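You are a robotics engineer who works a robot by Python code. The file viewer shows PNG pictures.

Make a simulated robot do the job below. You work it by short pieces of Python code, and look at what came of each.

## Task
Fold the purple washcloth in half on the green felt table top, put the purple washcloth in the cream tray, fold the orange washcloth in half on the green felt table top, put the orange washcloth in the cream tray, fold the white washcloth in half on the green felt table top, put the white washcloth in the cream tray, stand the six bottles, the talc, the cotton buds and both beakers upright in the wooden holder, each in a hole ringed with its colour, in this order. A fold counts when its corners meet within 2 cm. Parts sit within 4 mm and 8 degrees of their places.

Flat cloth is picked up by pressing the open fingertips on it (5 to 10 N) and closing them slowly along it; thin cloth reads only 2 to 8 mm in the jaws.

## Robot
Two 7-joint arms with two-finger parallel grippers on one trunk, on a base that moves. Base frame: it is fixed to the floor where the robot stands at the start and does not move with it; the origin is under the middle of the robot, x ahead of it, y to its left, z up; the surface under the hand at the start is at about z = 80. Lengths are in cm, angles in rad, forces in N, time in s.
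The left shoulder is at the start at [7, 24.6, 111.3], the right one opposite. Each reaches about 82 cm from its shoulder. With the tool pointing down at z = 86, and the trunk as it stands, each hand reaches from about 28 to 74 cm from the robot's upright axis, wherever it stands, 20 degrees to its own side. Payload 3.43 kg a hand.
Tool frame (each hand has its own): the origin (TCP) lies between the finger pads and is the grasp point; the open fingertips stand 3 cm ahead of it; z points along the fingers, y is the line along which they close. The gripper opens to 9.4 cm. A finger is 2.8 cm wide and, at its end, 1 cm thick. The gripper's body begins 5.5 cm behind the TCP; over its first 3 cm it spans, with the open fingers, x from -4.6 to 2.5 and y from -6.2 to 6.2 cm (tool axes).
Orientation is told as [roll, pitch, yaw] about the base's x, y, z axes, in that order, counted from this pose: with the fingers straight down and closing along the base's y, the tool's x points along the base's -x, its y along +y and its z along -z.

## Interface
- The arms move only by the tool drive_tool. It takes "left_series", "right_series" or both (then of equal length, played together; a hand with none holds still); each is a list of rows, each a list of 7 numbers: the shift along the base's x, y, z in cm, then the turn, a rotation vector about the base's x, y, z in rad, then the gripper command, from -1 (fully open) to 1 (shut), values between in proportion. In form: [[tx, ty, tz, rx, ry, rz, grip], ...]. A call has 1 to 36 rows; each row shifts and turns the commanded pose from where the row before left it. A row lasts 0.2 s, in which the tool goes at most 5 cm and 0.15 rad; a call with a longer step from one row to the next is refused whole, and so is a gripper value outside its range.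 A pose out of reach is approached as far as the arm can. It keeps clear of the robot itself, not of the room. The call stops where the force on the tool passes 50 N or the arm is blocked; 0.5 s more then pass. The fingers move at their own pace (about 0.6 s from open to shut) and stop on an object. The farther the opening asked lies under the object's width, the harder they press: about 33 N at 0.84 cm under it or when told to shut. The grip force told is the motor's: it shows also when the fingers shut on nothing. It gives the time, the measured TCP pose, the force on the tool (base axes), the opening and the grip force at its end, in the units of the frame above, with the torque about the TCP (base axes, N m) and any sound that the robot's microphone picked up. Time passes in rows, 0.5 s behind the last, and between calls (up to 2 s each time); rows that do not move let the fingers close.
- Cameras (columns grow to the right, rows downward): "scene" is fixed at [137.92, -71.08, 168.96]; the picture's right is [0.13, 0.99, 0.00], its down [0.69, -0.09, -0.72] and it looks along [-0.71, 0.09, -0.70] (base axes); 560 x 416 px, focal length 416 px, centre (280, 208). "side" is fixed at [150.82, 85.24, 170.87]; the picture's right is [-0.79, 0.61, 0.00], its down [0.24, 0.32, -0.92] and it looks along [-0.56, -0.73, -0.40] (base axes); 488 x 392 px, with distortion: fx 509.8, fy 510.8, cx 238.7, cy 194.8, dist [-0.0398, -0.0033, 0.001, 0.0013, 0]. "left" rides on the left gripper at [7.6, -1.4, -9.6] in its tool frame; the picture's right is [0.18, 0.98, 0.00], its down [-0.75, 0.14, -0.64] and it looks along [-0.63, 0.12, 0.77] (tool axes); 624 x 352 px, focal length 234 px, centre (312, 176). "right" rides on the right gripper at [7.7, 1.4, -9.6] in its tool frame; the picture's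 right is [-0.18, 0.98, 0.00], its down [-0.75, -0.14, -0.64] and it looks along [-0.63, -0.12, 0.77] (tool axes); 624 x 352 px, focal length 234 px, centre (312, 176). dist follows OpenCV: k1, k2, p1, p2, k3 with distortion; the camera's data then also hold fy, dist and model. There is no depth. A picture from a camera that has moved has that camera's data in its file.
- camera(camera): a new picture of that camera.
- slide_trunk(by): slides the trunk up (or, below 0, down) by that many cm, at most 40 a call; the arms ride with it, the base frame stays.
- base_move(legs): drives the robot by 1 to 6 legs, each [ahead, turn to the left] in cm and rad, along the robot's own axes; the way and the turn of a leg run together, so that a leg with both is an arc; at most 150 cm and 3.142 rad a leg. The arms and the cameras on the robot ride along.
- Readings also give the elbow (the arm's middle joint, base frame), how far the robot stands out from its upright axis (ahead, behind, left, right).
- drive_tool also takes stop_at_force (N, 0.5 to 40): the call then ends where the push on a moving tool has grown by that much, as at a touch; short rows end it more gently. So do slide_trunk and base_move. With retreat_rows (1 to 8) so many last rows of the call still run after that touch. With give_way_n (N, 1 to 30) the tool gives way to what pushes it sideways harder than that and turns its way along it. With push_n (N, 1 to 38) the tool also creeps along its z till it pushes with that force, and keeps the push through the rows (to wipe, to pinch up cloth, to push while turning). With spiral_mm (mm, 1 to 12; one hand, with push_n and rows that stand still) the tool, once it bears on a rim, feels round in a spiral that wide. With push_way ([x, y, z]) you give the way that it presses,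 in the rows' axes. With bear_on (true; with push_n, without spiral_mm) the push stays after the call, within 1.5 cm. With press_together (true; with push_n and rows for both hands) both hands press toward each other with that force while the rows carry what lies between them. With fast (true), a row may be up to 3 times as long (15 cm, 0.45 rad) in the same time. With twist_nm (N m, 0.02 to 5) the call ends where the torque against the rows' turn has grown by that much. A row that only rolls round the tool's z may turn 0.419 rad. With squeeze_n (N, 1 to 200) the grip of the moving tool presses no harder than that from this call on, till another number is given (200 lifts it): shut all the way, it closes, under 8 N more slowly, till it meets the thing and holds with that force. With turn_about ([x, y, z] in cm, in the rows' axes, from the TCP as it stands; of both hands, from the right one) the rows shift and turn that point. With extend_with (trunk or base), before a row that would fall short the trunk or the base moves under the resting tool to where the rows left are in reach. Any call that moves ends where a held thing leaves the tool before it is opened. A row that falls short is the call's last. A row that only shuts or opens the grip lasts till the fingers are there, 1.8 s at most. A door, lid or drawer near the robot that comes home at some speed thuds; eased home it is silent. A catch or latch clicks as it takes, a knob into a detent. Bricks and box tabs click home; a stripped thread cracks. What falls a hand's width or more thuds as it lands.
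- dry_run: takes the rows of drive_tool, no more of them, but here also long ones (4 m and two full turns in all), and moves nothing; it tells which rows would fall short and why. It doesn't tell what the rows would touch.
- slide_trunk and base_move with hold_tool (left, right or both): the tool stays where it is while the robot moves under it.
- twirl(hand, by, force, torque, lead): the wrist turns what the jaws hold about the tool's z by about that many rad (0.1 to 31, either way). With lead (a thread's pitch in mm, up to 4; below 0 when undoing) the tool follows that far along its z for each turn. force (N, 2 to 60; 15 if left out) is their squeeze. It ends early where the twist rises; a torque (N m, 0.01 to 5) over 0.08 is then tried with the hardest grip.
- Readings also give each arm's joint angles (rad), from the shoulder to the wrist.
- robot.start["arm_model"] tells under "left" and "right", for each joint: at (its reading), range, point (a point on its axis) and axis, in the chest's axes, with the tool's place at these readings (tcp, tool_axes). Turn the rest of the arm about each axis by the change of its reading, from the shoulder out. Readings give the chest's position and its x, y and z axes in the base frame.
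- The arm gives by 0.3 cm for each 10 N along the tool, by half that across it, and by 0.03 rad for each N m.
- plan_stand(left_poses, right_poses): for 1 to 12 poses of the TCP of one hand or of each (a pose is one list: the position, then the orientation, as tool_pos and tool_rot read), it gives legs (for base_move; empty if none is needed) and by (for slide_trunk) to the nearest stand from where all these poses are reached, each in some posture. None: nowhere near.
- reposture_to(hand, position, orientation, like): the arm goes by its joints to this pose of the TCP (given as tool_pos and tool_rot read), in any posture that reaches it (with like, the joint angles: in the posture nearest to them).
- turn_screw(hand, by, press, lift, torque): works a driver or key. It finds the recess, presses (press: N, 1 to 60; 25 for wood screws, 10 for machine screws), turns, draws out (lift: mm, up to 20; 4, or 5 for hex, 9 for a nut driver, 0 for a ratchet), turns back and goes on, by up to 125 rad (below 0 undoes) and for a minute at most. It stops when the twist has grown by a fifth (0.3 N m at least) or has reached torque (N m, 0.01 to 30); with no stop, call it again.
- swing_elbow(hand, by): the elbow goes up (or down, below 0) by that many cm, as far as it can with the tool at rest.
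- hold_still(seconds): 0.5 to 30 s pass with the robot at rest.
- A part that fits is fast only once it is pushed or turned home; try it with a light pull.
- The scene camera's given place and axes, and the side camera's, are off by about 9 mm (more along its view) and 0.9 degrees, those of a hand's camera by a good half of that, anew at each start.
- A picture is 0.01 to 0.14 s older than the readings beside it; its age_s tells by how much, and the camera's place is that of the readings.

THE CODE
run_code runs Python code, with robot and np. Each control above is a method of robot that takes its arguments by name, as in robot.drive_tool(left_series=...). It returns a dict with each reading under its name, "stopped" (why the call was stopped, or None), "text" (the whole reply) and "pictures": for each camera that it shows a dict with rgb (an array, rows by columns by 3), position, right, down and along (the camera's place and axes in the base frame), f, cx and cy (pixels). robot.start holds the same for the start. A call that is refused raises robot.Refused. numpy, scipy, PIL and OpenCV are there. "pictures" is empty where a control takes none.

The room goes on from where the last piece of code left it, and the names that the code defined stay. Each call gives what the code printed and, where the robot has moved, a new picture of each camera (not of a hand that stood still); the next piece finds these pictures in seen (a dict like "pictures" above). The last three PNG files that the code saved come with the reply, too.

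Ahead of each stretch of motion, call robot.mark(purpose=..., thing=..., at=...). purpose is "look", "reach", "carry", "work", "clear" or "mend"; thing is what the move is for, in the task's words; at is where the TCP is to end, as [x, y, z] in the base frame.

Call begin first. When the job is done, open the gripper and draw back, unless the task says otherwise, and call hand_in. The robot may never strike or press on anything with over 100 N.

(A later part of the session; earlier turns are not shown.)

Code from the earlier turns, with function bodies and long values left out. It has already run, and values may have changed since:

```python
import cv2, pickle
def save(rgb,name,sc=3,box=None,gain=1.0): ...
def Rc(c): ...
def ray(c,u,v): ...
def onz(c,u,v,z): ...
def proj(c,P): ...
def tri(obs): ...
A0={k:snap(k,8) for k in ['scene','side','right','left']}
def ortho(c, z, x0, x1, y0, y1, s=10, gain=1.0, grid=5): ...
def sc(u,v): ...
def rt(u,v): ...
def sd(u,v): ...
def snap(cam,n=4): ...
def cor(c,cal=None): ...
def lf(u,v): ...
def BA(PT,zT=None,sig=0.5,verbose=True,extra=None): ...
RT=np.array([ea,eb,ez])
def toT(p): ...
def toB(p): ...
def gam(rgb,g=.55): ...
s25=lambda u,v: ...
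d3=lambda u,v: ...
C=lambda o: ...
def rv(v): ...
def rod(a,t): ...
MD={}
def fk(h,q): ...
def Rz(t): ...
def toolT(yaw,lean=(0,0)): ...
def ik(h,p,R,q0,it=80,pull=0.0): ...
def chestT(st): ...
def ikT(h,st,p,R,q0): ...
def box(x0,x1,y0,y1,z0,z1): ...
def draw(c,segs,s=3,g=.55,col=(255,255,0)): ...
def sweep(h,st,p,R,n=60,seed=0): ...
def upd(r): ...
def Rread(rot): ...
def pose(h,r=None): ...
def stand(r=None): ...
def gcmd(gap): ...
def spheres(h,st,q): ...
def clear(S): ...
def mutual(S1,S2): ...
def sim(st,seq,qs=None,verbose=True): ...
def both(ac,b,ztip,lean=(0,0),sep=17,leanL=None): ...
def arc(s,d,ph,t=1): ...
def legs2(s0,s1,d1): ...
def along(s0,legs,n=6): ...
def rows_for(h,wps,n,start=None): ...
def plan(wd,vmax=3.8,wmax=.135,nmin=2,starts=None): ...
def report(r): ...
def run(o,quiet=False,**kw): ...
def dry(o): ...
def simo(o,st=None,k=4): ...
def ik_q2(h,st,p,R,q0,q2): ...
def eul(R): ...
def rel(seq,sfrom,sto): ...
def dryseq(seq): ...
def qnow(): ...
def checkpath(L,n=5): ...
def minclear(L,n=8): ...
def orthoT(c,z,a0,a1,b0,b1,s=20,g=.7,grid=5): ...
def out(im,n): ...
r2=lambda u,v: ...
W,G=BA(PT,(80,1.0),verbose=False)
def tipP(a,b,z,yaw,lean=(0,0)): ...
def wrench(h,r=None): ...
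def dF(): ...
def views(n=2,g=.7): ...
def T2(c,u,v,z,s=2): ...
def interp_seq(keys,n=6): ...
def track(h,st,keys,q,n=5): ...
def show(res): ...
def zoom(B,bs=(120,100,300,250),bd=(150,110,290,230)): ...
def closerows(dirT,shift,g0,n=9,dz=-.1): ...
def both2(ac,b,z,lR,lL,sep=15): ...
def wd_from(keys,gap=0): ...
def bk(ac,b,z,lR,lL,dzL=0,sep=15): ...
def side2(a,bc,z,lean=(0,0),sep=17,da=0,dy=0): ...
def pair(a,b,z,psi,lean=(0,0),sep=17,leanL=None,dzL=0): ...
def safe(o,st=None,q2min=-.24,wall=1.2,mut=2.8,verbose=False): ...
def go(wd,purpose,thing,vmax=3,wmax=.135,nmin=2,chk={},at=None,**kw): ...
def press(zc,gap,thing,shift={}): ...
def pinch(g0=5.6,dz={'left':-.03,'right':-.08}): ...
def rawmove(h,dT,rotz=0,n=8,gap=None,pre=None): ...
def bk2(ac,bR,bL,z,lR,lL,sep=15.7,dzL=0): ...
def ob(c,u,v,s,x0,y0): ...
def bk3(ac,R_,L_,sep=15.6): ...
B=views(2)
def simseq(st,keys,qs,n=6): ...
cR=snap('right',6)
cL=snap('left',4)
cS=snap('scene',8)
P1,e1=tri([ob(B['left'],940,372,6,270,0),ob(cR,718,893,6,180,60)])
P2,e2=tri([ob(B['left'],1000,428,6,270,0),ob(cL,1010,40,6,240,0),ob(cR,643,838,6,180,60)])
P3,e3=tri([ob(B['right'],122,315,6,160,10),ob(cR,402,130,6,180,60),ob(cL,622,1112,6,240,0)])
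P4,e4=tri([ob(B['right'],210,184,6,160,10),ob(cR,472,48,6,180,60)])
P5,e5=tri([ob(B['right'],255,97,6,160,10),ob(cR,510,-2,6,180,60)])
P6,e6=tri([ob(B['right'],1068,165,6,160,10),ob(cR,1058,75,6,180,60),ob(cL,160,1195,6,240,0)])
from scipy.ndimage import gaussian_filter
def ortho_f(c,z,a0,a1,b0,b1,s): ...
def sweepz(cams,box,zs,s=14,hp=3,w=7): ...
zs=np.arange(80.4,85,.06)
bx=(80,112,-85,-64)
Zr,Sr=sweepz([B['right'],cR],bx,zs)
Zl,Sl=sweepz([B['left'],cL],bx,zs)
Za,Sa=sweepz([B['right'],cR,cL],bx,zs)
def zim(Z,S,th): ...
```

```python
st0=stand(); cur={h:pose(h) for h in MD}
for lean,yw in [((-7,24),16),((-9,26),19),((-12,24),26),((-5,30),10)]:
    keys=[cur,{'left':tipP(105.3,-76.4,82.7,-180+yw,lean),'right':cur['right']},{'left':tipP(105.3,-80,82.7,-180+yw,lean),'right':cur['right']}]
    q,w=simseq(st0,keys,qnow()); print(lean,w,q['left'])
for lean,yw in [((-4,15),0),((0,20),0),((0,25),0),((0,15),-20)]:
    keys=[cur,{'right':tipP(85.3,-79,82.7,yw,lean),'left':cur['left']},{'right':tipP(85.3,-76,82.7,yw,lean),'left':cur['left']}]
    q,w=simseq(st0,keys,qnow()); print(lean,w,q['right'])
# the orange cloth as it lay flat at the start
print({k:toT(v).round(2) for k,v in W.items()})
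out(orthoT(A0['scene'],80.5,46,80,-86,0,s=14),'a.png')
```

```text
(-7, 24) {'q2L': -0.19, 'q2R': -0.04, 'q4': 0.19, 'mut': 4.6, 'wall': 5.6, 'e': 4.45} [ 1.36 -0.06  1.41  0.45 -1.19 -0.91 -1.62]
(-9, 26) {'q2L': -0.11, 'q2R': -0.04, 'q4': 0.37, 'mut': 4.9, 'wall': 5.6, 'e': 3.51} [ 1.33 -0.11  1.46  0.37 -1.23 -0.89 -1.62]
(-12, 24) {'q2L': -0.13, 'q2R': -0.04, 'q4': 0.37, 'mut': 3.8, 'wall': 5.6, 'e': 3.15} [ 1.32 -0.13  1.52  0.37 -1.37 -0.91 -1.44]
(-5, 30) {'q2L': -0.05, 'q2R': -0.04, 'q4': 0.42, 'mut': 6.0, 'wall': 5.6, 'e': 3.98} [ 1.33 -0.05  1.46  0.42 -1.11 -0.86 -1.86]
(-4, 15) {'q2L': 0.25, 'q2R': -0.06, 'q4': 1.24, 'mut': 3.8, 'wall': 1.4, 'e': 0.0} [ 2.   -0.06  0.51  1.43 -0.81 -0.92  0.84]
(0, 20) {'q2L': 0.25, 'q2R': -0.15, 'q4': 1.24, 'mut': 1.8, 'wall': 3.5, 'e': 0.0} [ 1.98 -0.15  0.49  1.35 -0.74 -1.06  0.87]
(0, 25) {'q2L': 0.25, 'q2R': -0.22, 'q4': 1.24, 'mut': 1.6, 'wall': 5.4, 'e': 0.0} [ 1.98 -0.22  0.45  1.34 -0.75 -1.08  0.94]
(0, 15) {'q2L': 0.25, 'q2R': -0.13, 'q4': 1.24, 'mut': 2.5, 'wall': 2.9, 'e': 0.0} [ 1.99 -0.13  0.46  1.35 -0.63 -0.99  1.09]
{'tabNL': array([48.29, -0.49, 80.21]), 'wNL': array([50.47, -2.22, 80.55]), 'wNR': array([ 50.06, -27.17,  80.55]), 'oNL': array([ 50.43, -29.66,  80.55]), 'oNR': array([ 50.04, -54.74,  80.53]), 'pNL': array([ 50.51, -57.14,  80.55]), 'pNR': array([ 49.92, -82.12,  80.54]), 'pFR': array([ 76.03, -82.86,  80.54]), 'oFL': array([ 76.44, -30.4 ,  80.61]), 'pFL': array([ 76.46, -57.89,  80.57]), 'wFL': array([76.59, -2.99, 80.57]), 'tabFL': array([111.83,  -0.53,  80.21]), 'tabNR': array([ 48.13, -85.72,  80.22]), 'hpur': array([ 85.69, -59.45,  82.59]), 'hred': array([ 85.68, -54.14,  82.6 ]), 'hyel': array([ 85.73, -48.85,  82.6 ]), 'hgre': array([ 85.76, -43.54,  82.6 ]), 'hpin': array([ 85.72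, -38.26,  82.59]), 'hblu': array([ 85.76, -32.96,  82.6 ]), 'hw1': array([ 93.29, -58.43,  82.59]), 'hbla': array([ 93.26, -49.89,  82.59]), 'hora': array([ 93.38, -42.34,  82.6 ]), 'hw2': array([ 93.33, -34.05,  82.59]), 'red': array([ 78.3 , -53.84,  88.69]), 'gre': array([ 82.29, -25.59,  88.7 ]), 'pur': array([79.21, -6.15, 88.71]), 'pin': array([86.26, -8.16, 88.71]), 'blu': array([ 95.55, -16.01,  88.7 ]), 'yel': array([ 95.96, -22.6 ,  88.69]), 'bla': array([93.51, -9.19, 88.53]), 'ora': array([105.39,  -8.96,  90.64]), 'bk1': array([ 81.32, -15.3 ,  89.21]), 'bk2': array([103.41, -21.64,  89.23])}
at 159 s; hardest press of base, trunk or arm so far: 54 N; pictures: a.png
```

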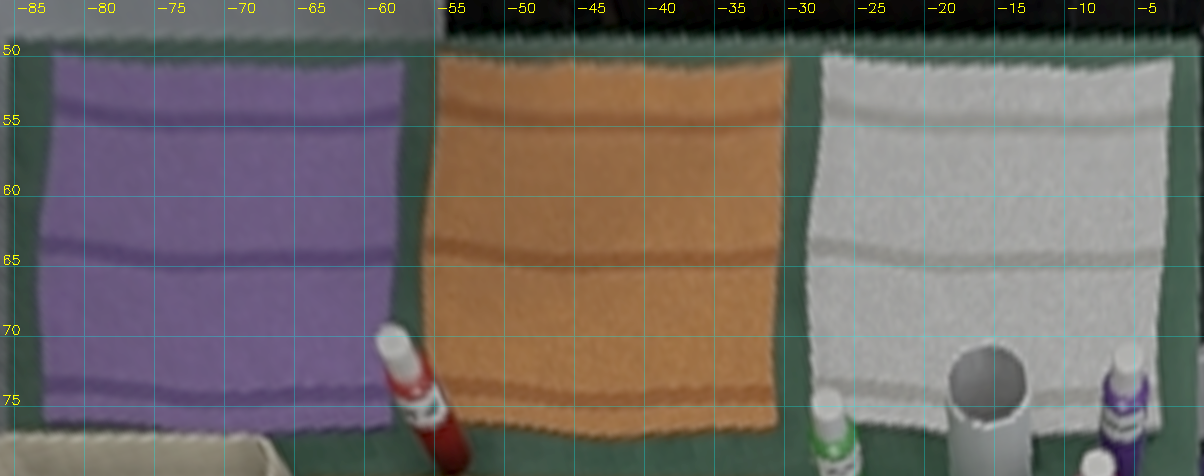

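```python
def leanT(yaw,mag):
    "lean by mag deg along the tool's own closing axis (toward its +b side)"
    y=np.radians(yaw); return (-mag*np.sin(y),mag*np.cos(y))
for yw,mag in [(15,35),(20,35),(25,35),(20,40),(25,40),(30,40),(15,42)]:
  for a in (103.5,105):
    lean=leanT(yw,mag)
    keys=[cur,{'left':tipP(a,-76,82.7,-180+yw,lean),'right':cur['right']},{'left':tipP(a,-79,82.7,-180+yw,lean),'right':cur['right']}]
    q,w=simseq(st0,keys,qnow()); print(a,yw,mag,np.round(lean),w,q['left'])
print([ (j['range']) for j in robot.start['arm_model']['left']['joints']] if 'joints' in robot.start['arm_model']['left'] else robot.start['arm_model']['left'])
```

```text
103.5 15 35 [-9. 34.] {'q2L': -0.2, 'q2R': -0.04, 'q4': 0.19, 'mut': 4.1, 'wall': 5.6, 'e': 0.5} [ 1.33 -0.16  1.27  0.27 -0.84 -0.84 -1.91]
105 15 35 [-9. 34.] {'q2L': -0.16, 'q2R': -0.04, 'q4': 0.19, 'mut': 5.1, 'wall': 5.6, 'e': 1.25} [ 1.32 -0.15  1.35  0.26 -0.92 -0.82 -1.92]
103.5 20 35 [-12.  33.] {'q2L': -0.2, 'q2R': -0.04, 'q4': 0.23, 'mut': 3.5, 'wall': 5.6, 'e': 0.01} [ 1.34 -0.2   1.17  0.23 -0.8  -0.81 -1.8 ]
105 20 35 [-12.  33.] {'q2L': -0.19, 'q2R': -0.04, 'q4': 0.19, 'mut': 4.4, 'wall': 5.6, 'e': 0.93} [ 1.33 -0.14  1.32  0.31 -1.01 -0.79 -1.76]
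103.5 25 35 [-15.  32.] {'q2L': -0.14, 'q2R': -0.04, 'q4': 0.41, 'mut': 3.8, 'wall': 5.6, 'e': 0.01} [ 1.4  -0.14  1.06  0.41 -0.88 -0.72 -1.56]
105 25 35 [-15.  32.] {'q2L': -0.22, 'q2R': -0.04, 'q4': 0.19, 'mut': 3.4, 'wall': 5.6, 'e': 0.89} [ 1.34 -0.16  1.25  0.3  -1.   -0.78 -1.63]
103.5 20 40 [-14.  38.] {'q2L': -0.04, 'q2R': -0.04, 'q4': 0.56, 'mut': 5.4, 'wall': 5.6, 'e': 0.0} [ 1.4  -0.04  1.12  0.56 -0.93 -0.59 -1.71]
105 20 40 [-14.  38.] {'q2L': -0.15, 'q2R': -0.04, 'q4': 0.27, 'mut': 5.0, 'wall': 5.6, 'e': 0.01} [ 1.32 -0.15  1.23  0.27 -0.83 -0.7  -1.9 ]
103.5 25 40 [-17.  36.] {'q2L': -0.04, 'q2R': -0.04, 'q4': 0.62, 'mut': 5.2, 'wall': 5.6, 'e': 0.01} [ 1.45 -0.04  1.01  0.62 -1.01 -0.53 -1.48]
105 25 40 [-17.  36.] {'q2L': -0.1, 'q2R': -0.04, 'q4': 0.44, 'mut': 5.3, 'wall': 5.6, 'e': 0.01} [ 1.38 -0.1   1.1   0.44 -0.93 -0.6  -1.64]
103.5 30 40 [-20.  35.] {'q2L': -0.07, 'q2R': -0.04, 'q4': 0.66, 'mut': 4.3, 'wall': 5.6, 'e': 0.0} [ 1.49 -0.07  0.89  0.66 -1.07 -0.48 -1.25]
105 30 40 [-20.  35.] {'q2L': -0.1, 'q2R': -0.04, 'q4': 0.51, 'mut': 4.7, 'wall': 5.6, 'e': 0.01} [ 1.42 -0.1   0.98  0.51 -1.   -0.55 -1.41]
103.5 15 42 [-11.  41.] {'q2L': -0.02, 'q2R': -0.04, 'q4': 0.52, 'mut': 5.5, 'wall': 5.6, 'e': 0.01} [ 1.35 -0.02  1.23  0.52 -0.87 -0.62 -1.93]
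105 15 42 [-11.  41.] {'q2L': -0.16, 'q2R': -0.04, 'q4': 0.19, 'mut': 5.5, 'wall': 5.6, 'e': 0.15} [ 1.29 -0.16  1.35  0.19 -0.77 -0.74 -2.13]
{'at': [2.39389, -0.2227, 0.59341, 0.95225, 0.2878, -1.74725, 1.15227], 'range': [[-1.15192, 2.96706], [-0.40143, 2.56563], [-2.56563, 2.56563], [0.03491, 2.51327], [-2.86234, 2.86234], [-2.86234, 2.86234], [-3.00197, 3.00197]], 'point': [[6.99, 17.72, 0.01], [6.99, 24.65, 0.0], [12.74, 22.73, 6.22], [27.74, 16.64, 18.77], [37.12, 10.91, 20.36], [55.58, -2.11, 17.67], [55.58, -2.11, 12.17]], 'axis': [[0.0, -1.0, 0.0002], [-0.7333, 0.0001, 0.6799], [-0.6631, 0.2208, -0.7153], [0.5346, 0.8085, -0.246], [-0.8114, 0.5725, 0.1182], [-0.7915, -0.3514, 0.5], [-0.0003, 0.0001, 1.0]], 'slides': [False, False, False, False, False, False, False], 'tcp': [55.58, -2.11, -1.33], 'tool_axes': [[-1.0, 0.0006, -0.0003], [0.0006, 1.0, -0.0001], [0.0003, -0.0001, -1.0]]}
at 159 s; hardest press of base, trunk or arm so far: 54 N; pictures: none, as the robot has not moved
```

```python
for uv in [(200,262),(215,266),(190,250)]:
    P,e=tri([ob(B['left'],*uv,6,270,0),ob(cR,1058,928,6,180,60)]); print(uv,toT(P),e)
print('loop base',[T2(B['left'],228+270*6,234,z,6).round(2) for z in (81.6,82,82.4)])
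print('near apex',toT(tri([ob(B['right'],1050,170,6,160,10),ob(cR,1045,80,6,180,60)])[0]),toT(tri([ob(B['right'],1072,168,6,160,10),ob(cR,1061,78,6,180,60)])[0]))
zs=np.arange(81.5,85,.05)
Zr,Sr=sweepz([B['right'],cR],bx,zs,hp=4,w=4); Zl,Sl=sweepz([B['left'],cL],bx,zs,hp=4,w=4)
for a in (84,85,86,87,88,90,96,98,100,101,102,103,104,105,106):
    Z,S_=(Zr,Sr) if a<93 else (Zl,Sl)
    print(a,' '.join('%.1f%s'%(Z[int((a-80)*14),int((b+85)*14)]-80,' ' if S_[int((a-80)*14),int((b+85)*14)]>.5 else '?') for b in np.arange(-72,-66.4,.5)))
save(gam(cS['rgb']),'b.png',16,(80,250,150,305))
```

```text
(200, 262) [107.78 -68.17  83.58] [array([1.3, 0.2]), array([ 0.5, -0.1])]
(215, 266) [107.77 -68.25  83.61] [array([0.1, 0. ]), array([ 0., -0.])]
(190, 250) [107.88 -68.12  83.5 ] [array([2.3, 0.4]), array([ 0.9, -0.1])]
loop base [array([108.01, -68.88,  81.6 ]), array([108.03, -68.77,  82.  ]), array([108.05, -68.67,  82.4 ])]
near apex [ 83.53 -66.88  82.92] [ 83.6  -66.64  82.74]
84 2.5  2.6  2.9  3.1  3.3  3.1  3.7  4.3  4.2  4.0  3.9  2.5 
85 2.5  2.6  2.6  2.7  3.0  1.5  3.2  4.4  2.8  3.0  2.9  2.1 
86 2.6? 2.1? 2.7  3.1  3.0  3.6  4.0  4.7  4.9  1.5  3.1  1.5 
87 2.9  2.4  3.1  3.0  3.0  3.1  3.3  3.6  3.7  3.8  4.1  4.2 
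88 2.5  2.6  2.6  2.8  3.0  3.0  3.3  3.4  3.6  3.5  1.9  2.7 
90 2.3  2.5  2.6  2.8  3.6  2.6  3.7  3.7  3.3  4.3  4.9  4.8 
96 2.4  2.5  2.7  2.8  2.9  3.1  3.4  4.8  4.9  3.1  3.9  2.6?
98 2.4  2.5  2.6  2.8  3.2  3.4  3.5  3.4  3.4  4.7  4.8? 4.8?
100 2.4  2.4  2.5? 1.8? 2.2? 3.4  3.6  3.7  4.0  4.0  4.3  1.5?
101 2.5? 2.1  2.3  2.4  2.6  2.9  3.4? 4.9? 1.8  2.9  4.9? 1.5?
102 2.1? 2.4  2.4  2.4  2.5  2.8  3.2  1.5  2.0  1.7  1.7? 2.2 
103 2.2  2.3  2.4  2.4  2.5  2.7  3.1  3.4  3.4  2.9  1.5  1.7 
104 2.4  2.3  2.3  2.4  2.5  2.7  3.1? 3.8  2.3  3.3  1.9  1.6 
105 2.5  2.4  2.4  2.4  2.5  2.7? 3.1? 1.7? 2.6? 3.6? 4.8? 1.5?
106 1.5? 1.5? 4.9? 2.3? 2.8? 1.8? 2.4? 4.6? 1.5? 1.5? 2.5  4.7?
at 159 s; hardest press of base, trunk or arm so far: 54 N; pictures: b.png
```

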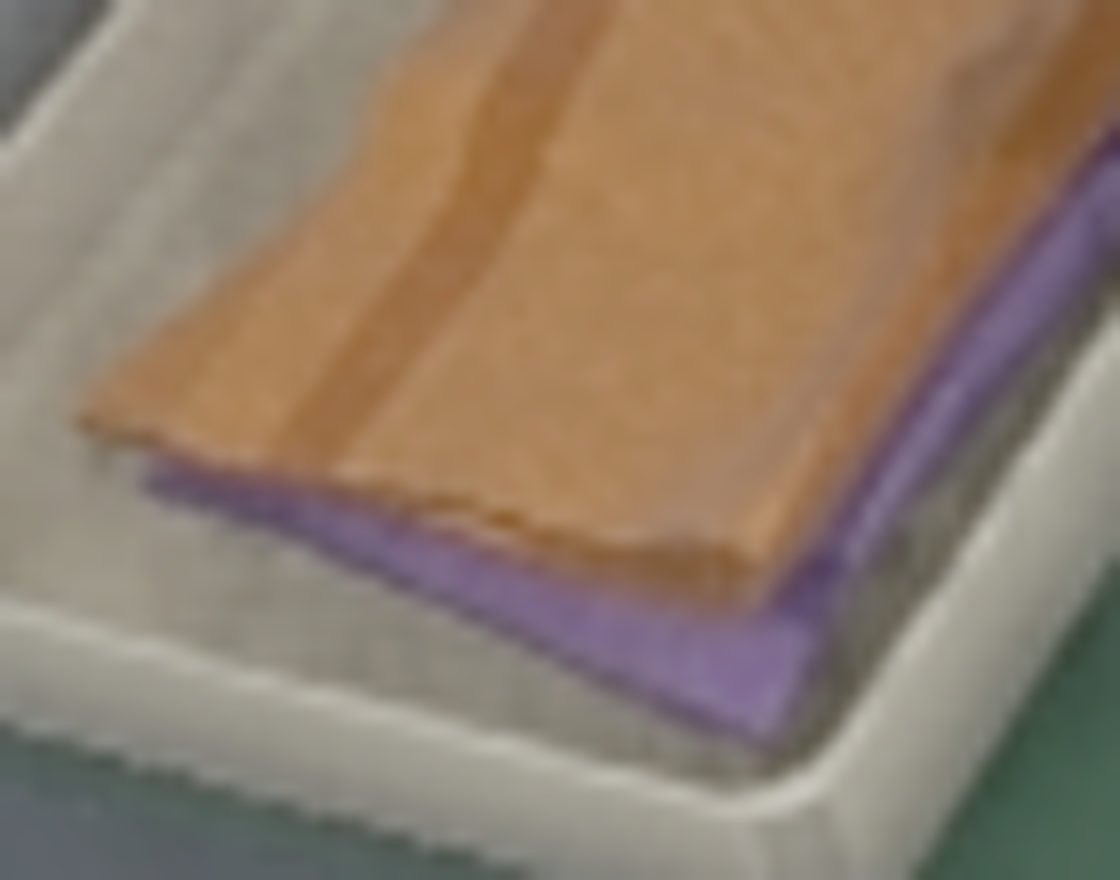

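```python
yw=15; ln=leanT(yw,25)
def LP(a,b,z): return tipP(a,b,z,-180+yw,ln)
keys=[cur,{'left':LP(105.3,-68.2,84.6),'right':cur['right']},{'left':LP(105.3,-71.5,82.9),'right':cur['right']}]
print(simseq(st0,keys,qnow()))
r=go({'left':[(.6,*tipP(103.2,-68.1,88.5,-180+10,(-6.5,22)),1),(1,*LP(105.3,-68.2,84.6),0)]},'mend','orange washcloth',vmax=2.6,nmin=7)
Z0={h:wrench(h) for h in MD}
B=views(3)
```

```text
({'left': array([ 1.47,  0.05,  1.08,  0.57, -0.75, -0.96, -1.75]), 'right': array([ 2.39, -0.04,  0.7 ,  1.72, -0.61, -1.09,  0.97])}, {'q2L': 0.05, 'q2R': -0.04, 'q4': 0.57, 'mut': 5.9, 'wall': 5.6, 'e': 0.0})
safe True {'q2': 0.22, 'wall': 5.7, 'rail': 7.5, 'mut': 4.5, 'e': 0.01, 'q4': 0.87}
dry: 9 rows; every row is in reach
t 160.7 stopped: None stand [ 40.3 -41.  -28.5 117.3]
  left tcp [104.93 -66.97  87.34] tip [105.25 -68.21  84.63] gap 0.0 F [ 3.79 -3.21  5.6 ] M [ 0.93  0.49 -0.07] el [ 85.3 -33.2 116.6] q [ 1.6   0.22  1.    0.88 -0.78 -0.87 -1.67] {'wall': '16.1body', 'rail': '51.2sh'}
  right tcp [ 81.7  -67.26  98.79] tip [ 81.97 -67.99  95.89] gap 5.51 F [-0.24  0.33 -0.4 ] M [-0.1  -0.05  0.01] el [ 54.9 -73.5 136.8] q [ 2.39 -0.04  0.7   1.72 -0.61 -1.09  0.97] {'wall': '5.6el', 'rail': '7.5sh'}
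  > left joints allow a turn about the tool's z of: [1.396, -5.411] / hardest press of base, trunk or arm so far: 54 N / stops so far: 1
at 161 s; hardest press of base, trunk or arm so far: 54 N; pictures: scene, left, side, a.png
```

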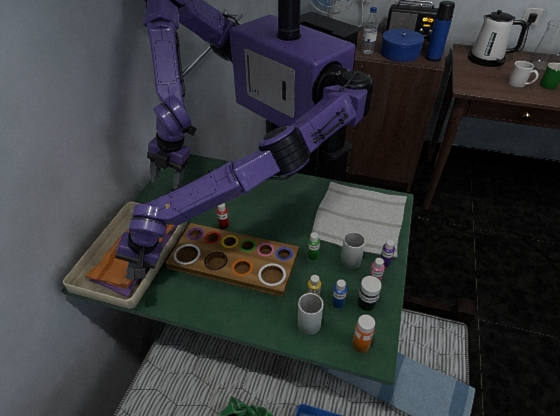

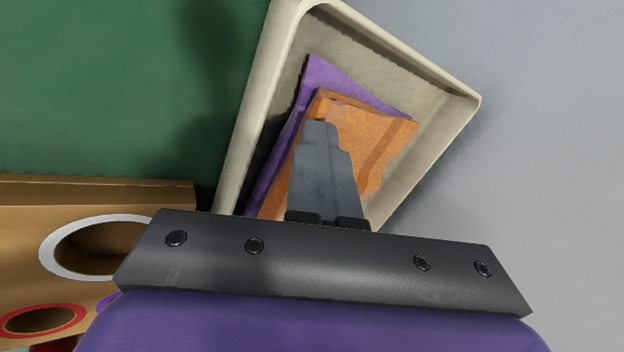

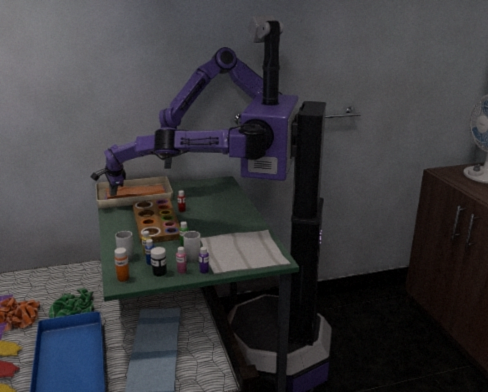

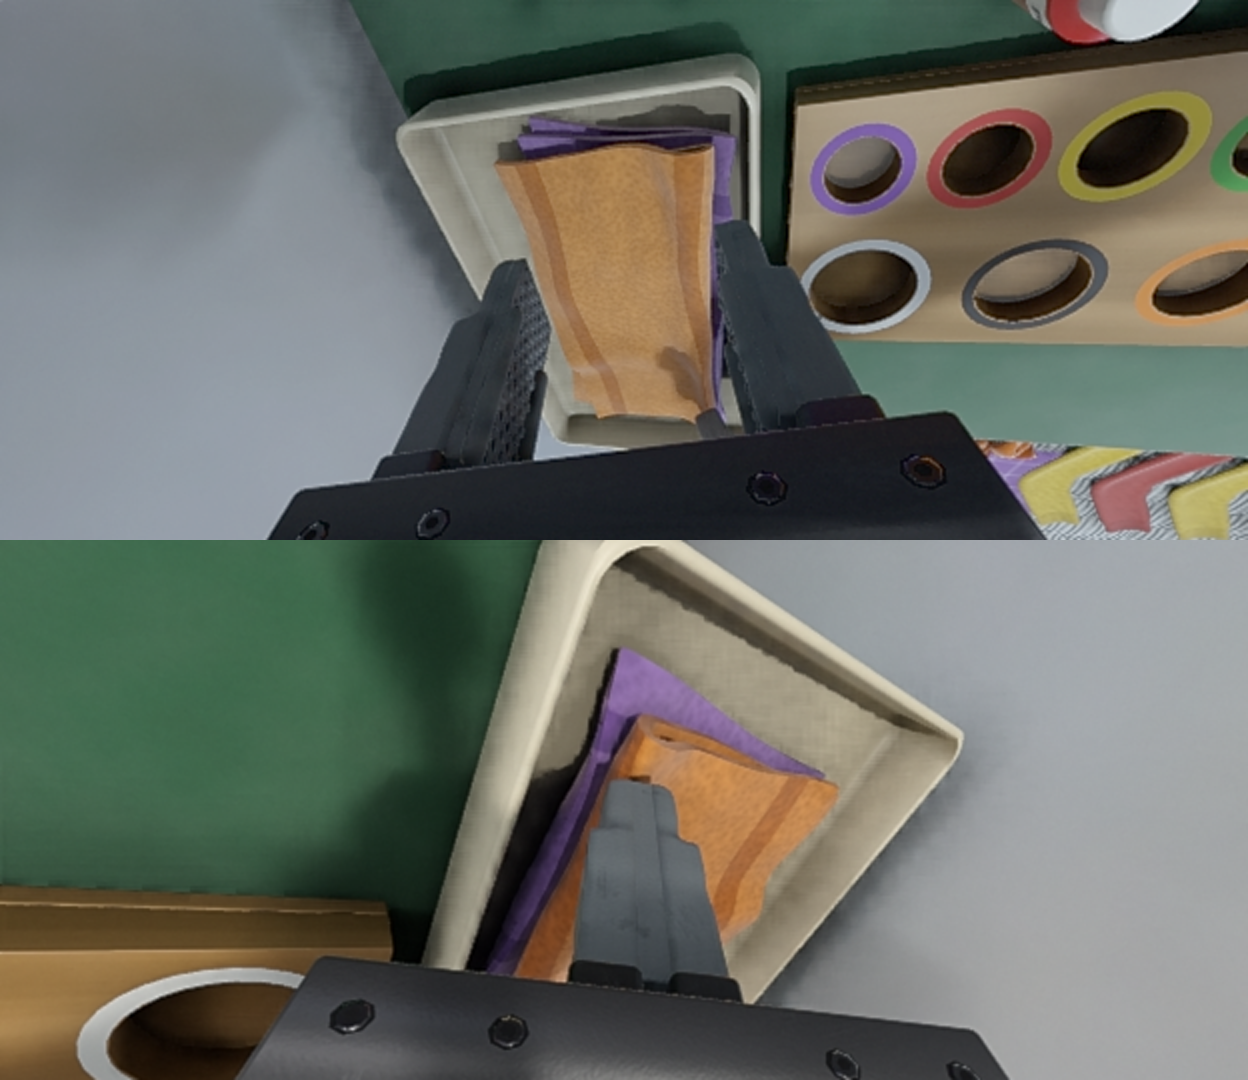

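```python
Bm0=B
r=go({'left':[(.27,*LP(105.3,-68.25,83.55),0),(.52,*LP(105.3,-69.2,83.3),0),(.78,*LP(105.3,-70.2,83.05),0),(1,*LP(105.3,-70.95,82.95),0)]},'mend','orange washcloth',vmax=.45,nmin=12)
dF()
B=views(3)
save(gam(B['right']['rgb'],.55),'b.png',7,(235,50,385,225))
```

```text
safe True {'q2': 0.07, 'wall': 5.6, 'rail': 7.5, 'mut': 10.5, 'e': 0.01, 'q4': 0.63}
dry: 13 rows; every row is in reach
t 163.4 stopped: None stand [ 40.2 -41.  -28.5 117.3]
  left tcp [104.95 -69.65  85.67] tip [105.28 -70.89  82.96] gap 0.0 F [ 4.82 -2.03  7.2 ] M [ 0.9   0.64 -0.15] el [ 83.4 -36.7 113.8] q [ 1.5   0.08  1.03  0.64 -0.73 -0.92 -1.74] {'wall': '13.5body', 'rail': '49.4el'}
  right tcp [ 81.67 -67.24  98.81] tip [ 81.94 -67.97  95.91] gap 5.51 F [-0.6  0.4 -0.2] M [-0.1  -0.1   0.02] el [ 54.9 -73.5 136.8] q [ 2.39 -0.04  0.7   1.72 -0.61 -1.09  0.97] {'wall': '5.6el', 'rail': '7.5sh'}
  > left joints allow a turn about the tool's z of: [1.222, -5.061] / hardest press of base, trunk or arm so far: 54 N / stops so far: 1
 d left [ 1.03  1.18  1.6  -0.03  0.15 -0.08]
 d right [-0.35  0.07  0.2   0.   -0.05  0.01]
at 163 s; hardest press of base, trunk or arm so far: 54 N; pictures: scene, left, side, a.png, b.png
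```

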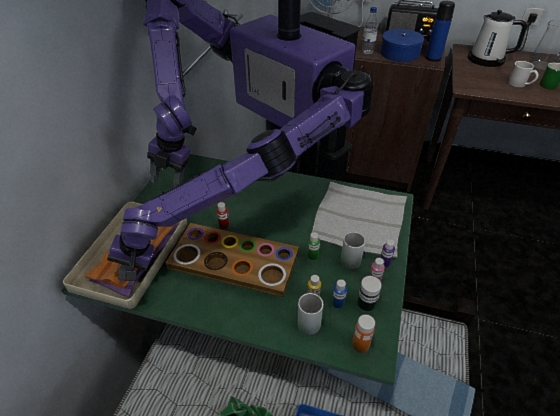

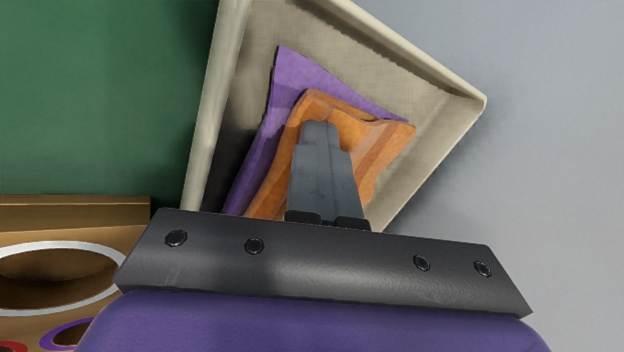

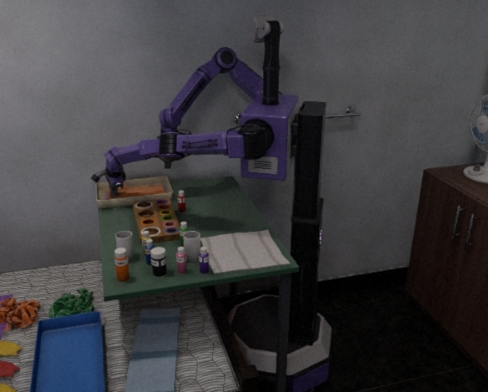

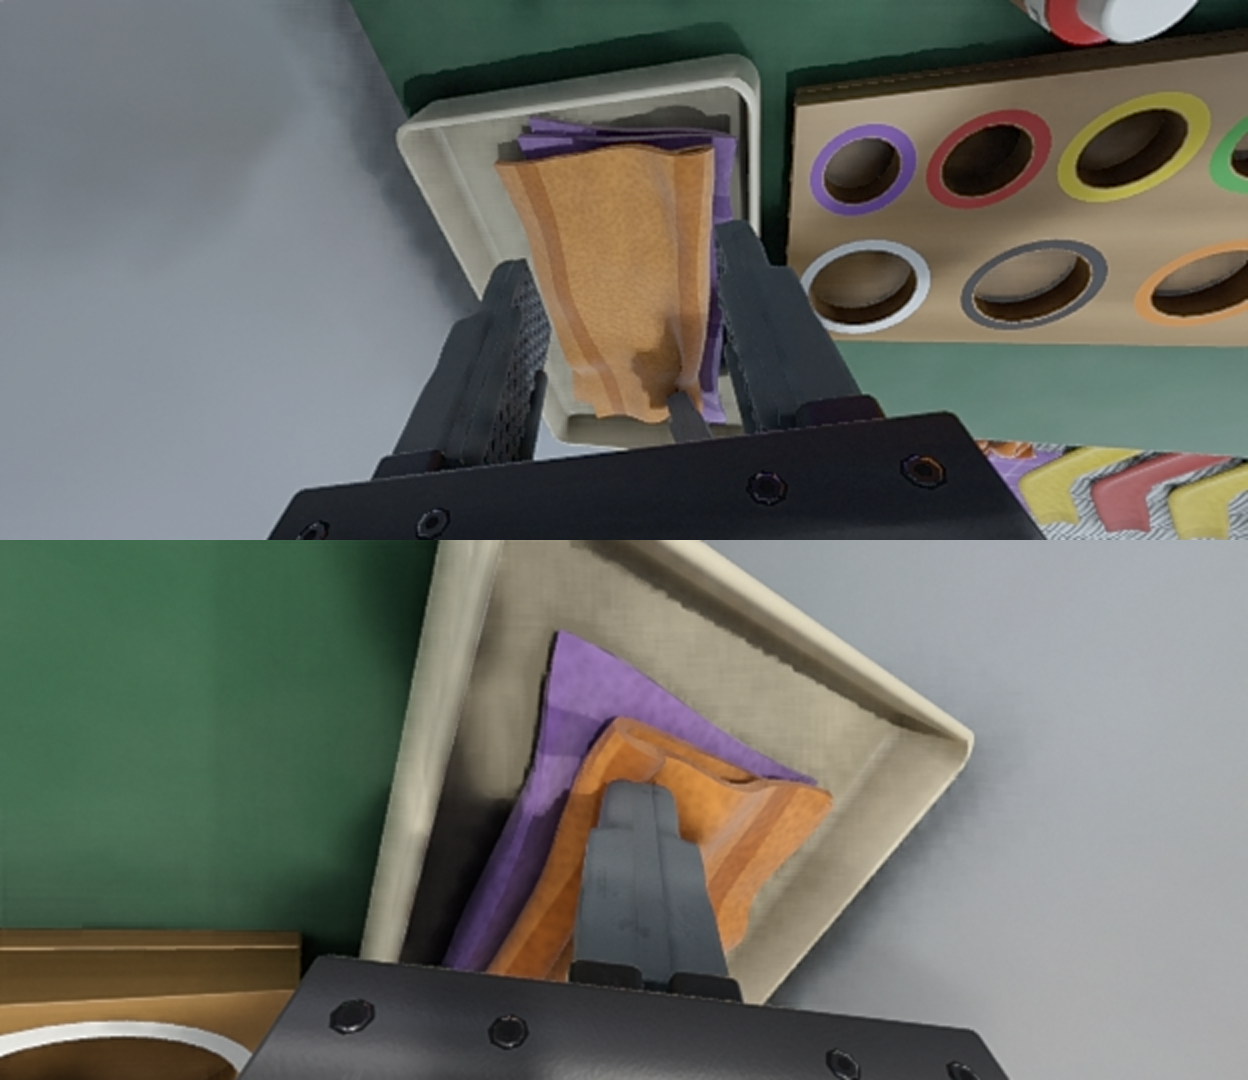

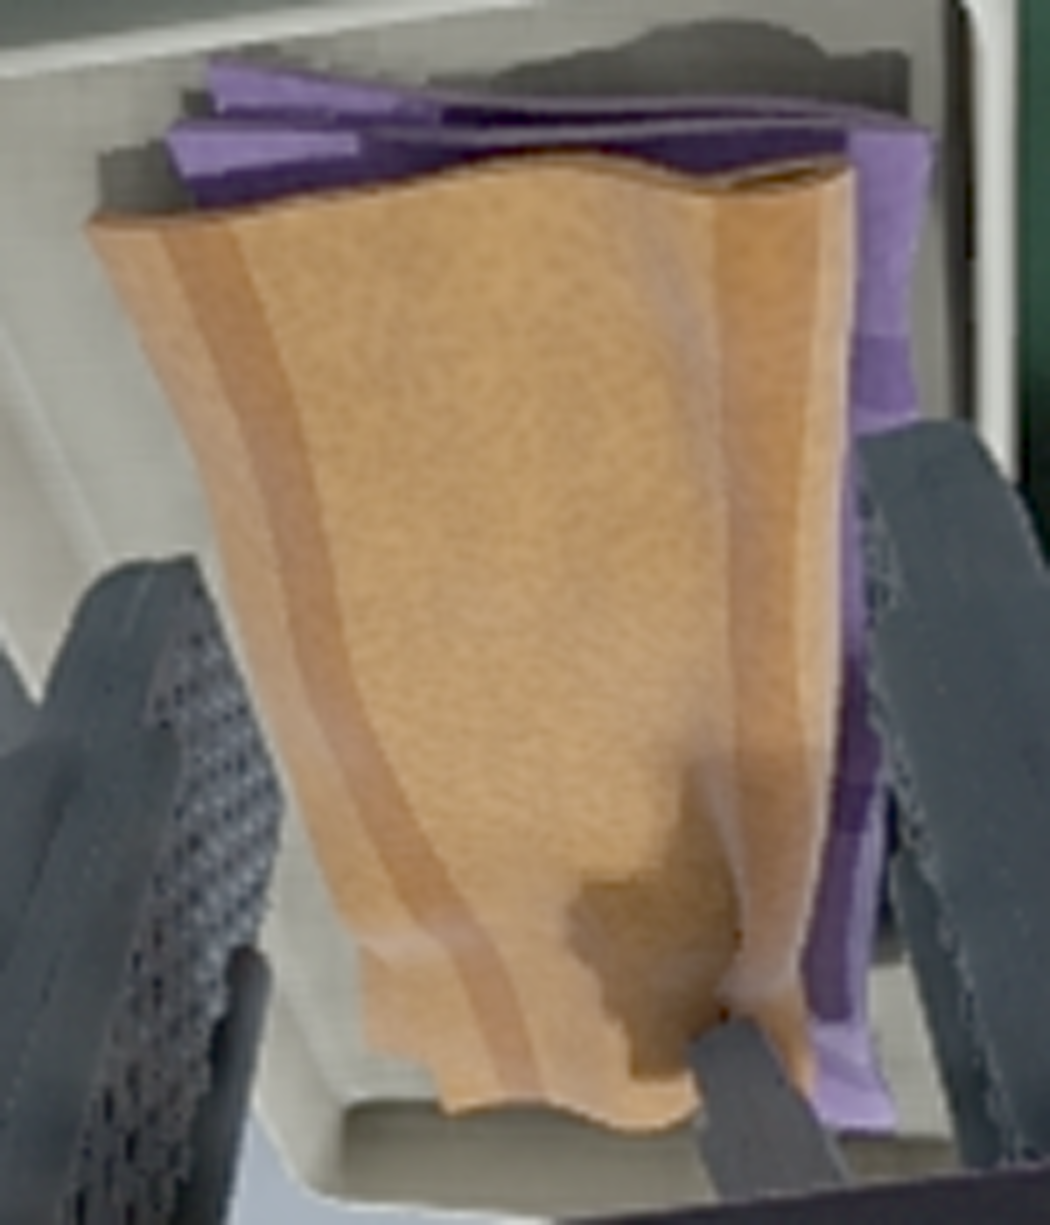

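```python
save(gam(B['left']['rgb'],.9),'a.png',7,(260,60,430,210))
save(gam(B['scene']['rgb']),'b.png',16,(75,240,150,305))
print('top corner',toT(tri([ob(B['right'],447,1112,7,235,50),(cor(B['left']),415,127)])[0]))
```

```text
top corner [108.1  -79.18  82.94]
at 163 s; hardest press of base, trunk or arm so far: 54 N; pictures: a.png, b.png
```

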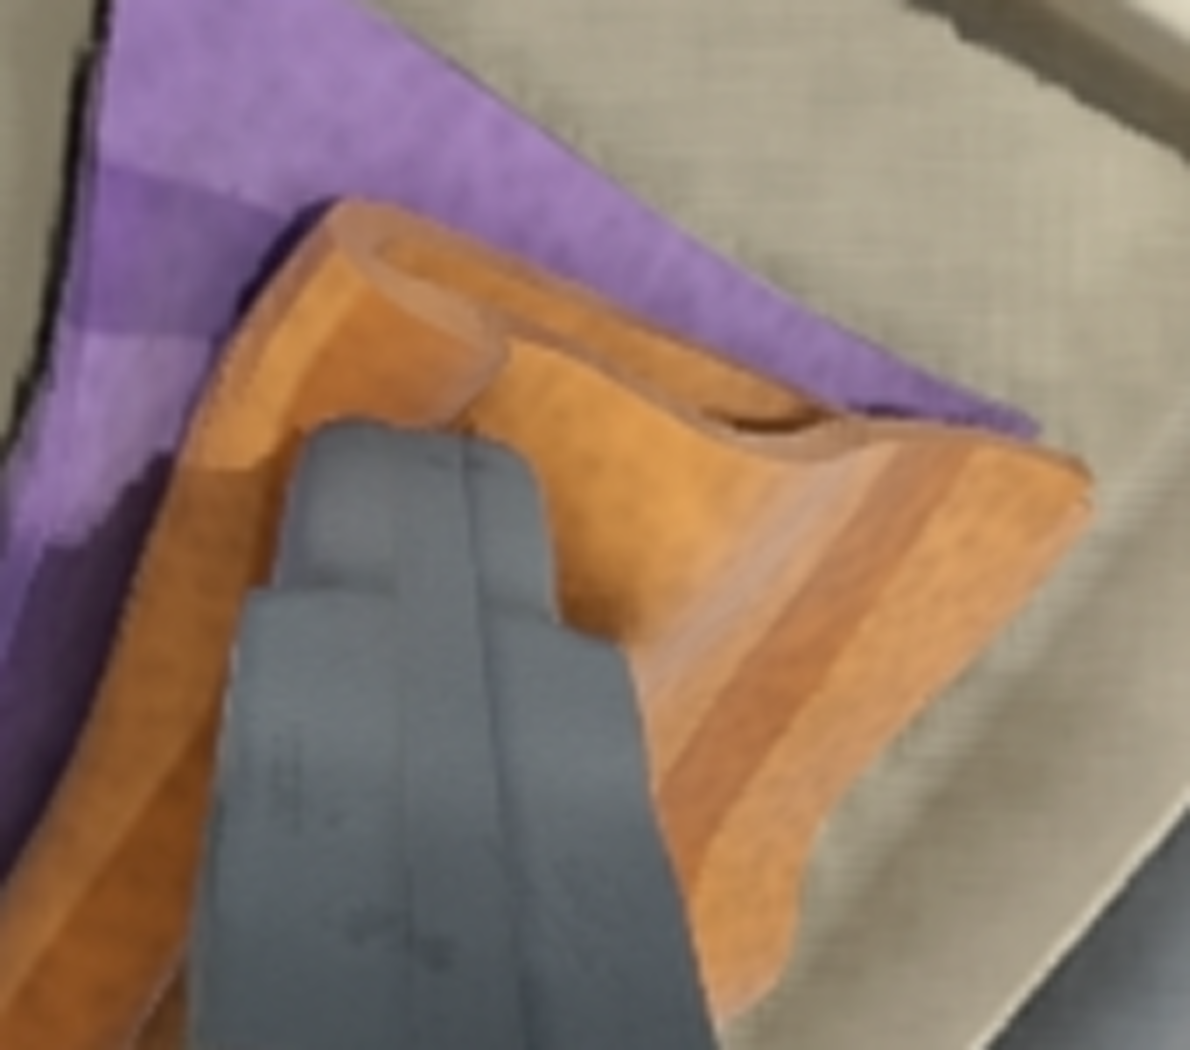

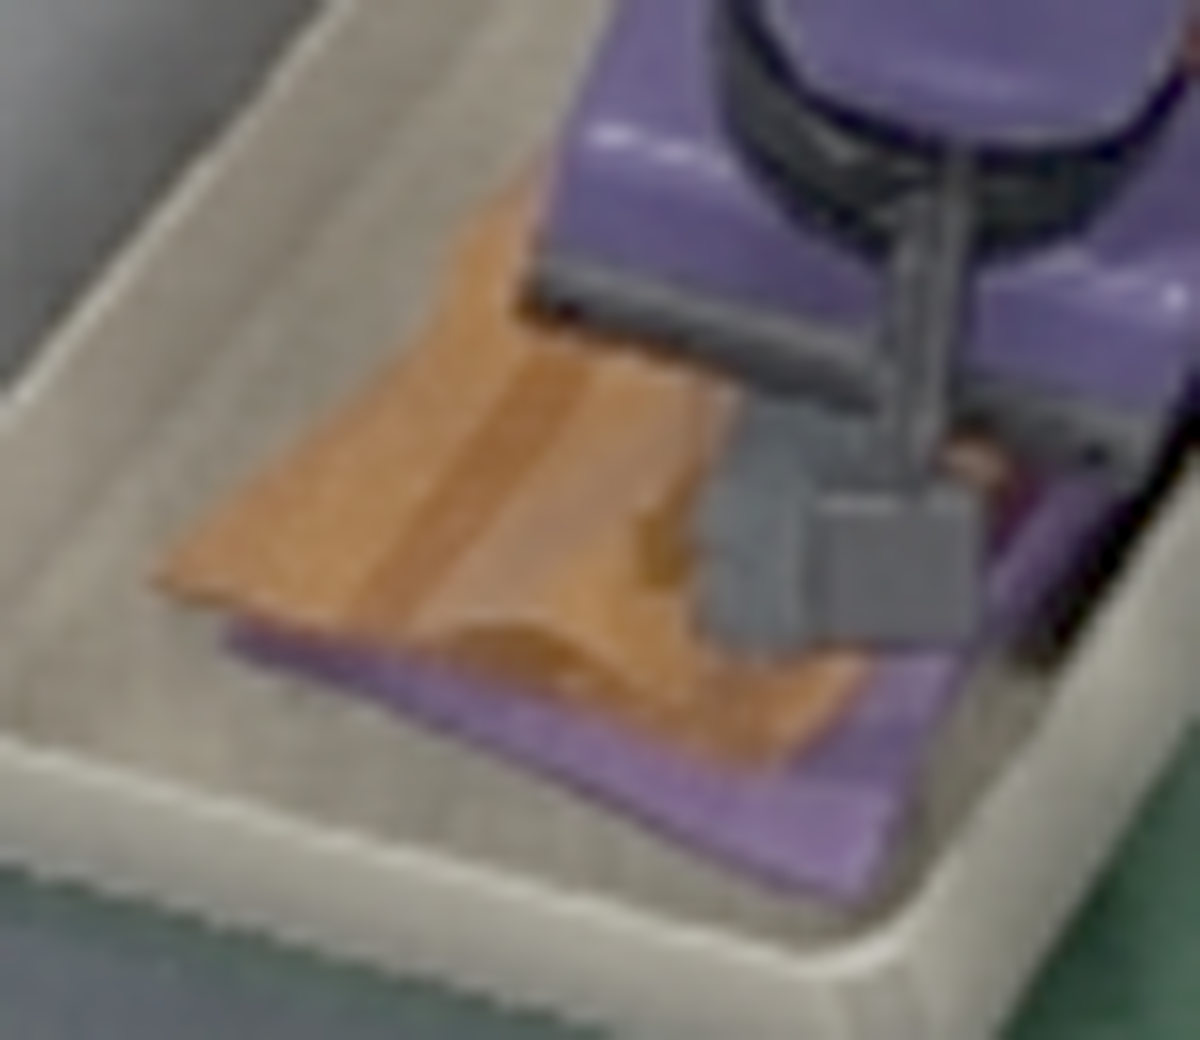

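```python
def LQ(a,b,z,yw,mag): return tipP(a,b,z,-180+yw,leanT(yw,mag))
Bm1=B
r=go({'left':[(.2,*LQ(105.3,-71.5,84.3,16,27),0),(.45,*LQ(105.2,-73.6,84.7,19,33),0),(.65,*LQ(105.2,-74.5,83.8,20,35),0),(.82,*LQ(105.2,-75.6,83.35,20,36),0),(1,*LQ(105.2,-76.7,83.2,20,37),0)]},'mend','orange washcloth',vmax=.9,nmin=14)
dF()
B=views(3)
save(gam(B['right']['rgb'],.55),'b.png',7,(235,50,385,225))
save(gam(B['left']['rgb'],.9),'c.png',7,(250,50,420,200))
```

```text
safe True {'q2': -0.01, 'wall': 5.6, 'rail': 7.5, 'mut': 7.7, 'e': 0.01, 'q4': 0.55}
dry: 14 rows; every row is in reach
t 166.6 stopped: None stand [ 40.3 -41.  -28.5 117.3]
  left tcp [104.63 -75.1   85.56] tip [105.24 -76.77  83.15] gap 0.0 F [ 4.63 -1.57  6.9 ] M [ 0.94  0.63 -0.2 ] el [ 81.5 -39.2 111.9] q [ 1.44 -0.03  1.05  0.52 -0.77 -0.68 -1.76] {'wall': '9.6body', 'rail': '46.1el'}
  right tcp [ 81.69 -67.25  98.8 ] tip [ 81.96 -67.98  95.9 ] gap 5.51 F [-0.02  0.32 -0.6 ] M [-0.1  -0.02  0.02] el [ 54.9 -73.5 136.8] q [ 2.39 -0.04  0.7   1.72 -0.61 -1.09  0.97] {'wall': '5.6el', 'rail': '7.5sh'}
  > left joints allow a turn about the tool's z of: [1.222, -5.236] / hardest press of base, trunk or arm so far: 54 N / stops so far: 1
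 d left [ 0.84  1.64  1.3   0.02  0.15 -0.13]
 d right [ 0.22 -0.02 -0.2  -0.    0.03  0.01]
at 167 s; hardest press of base, trunk or arm so far: 54 N; pictures: scene, left, side, a.png, b.png, c.png
```

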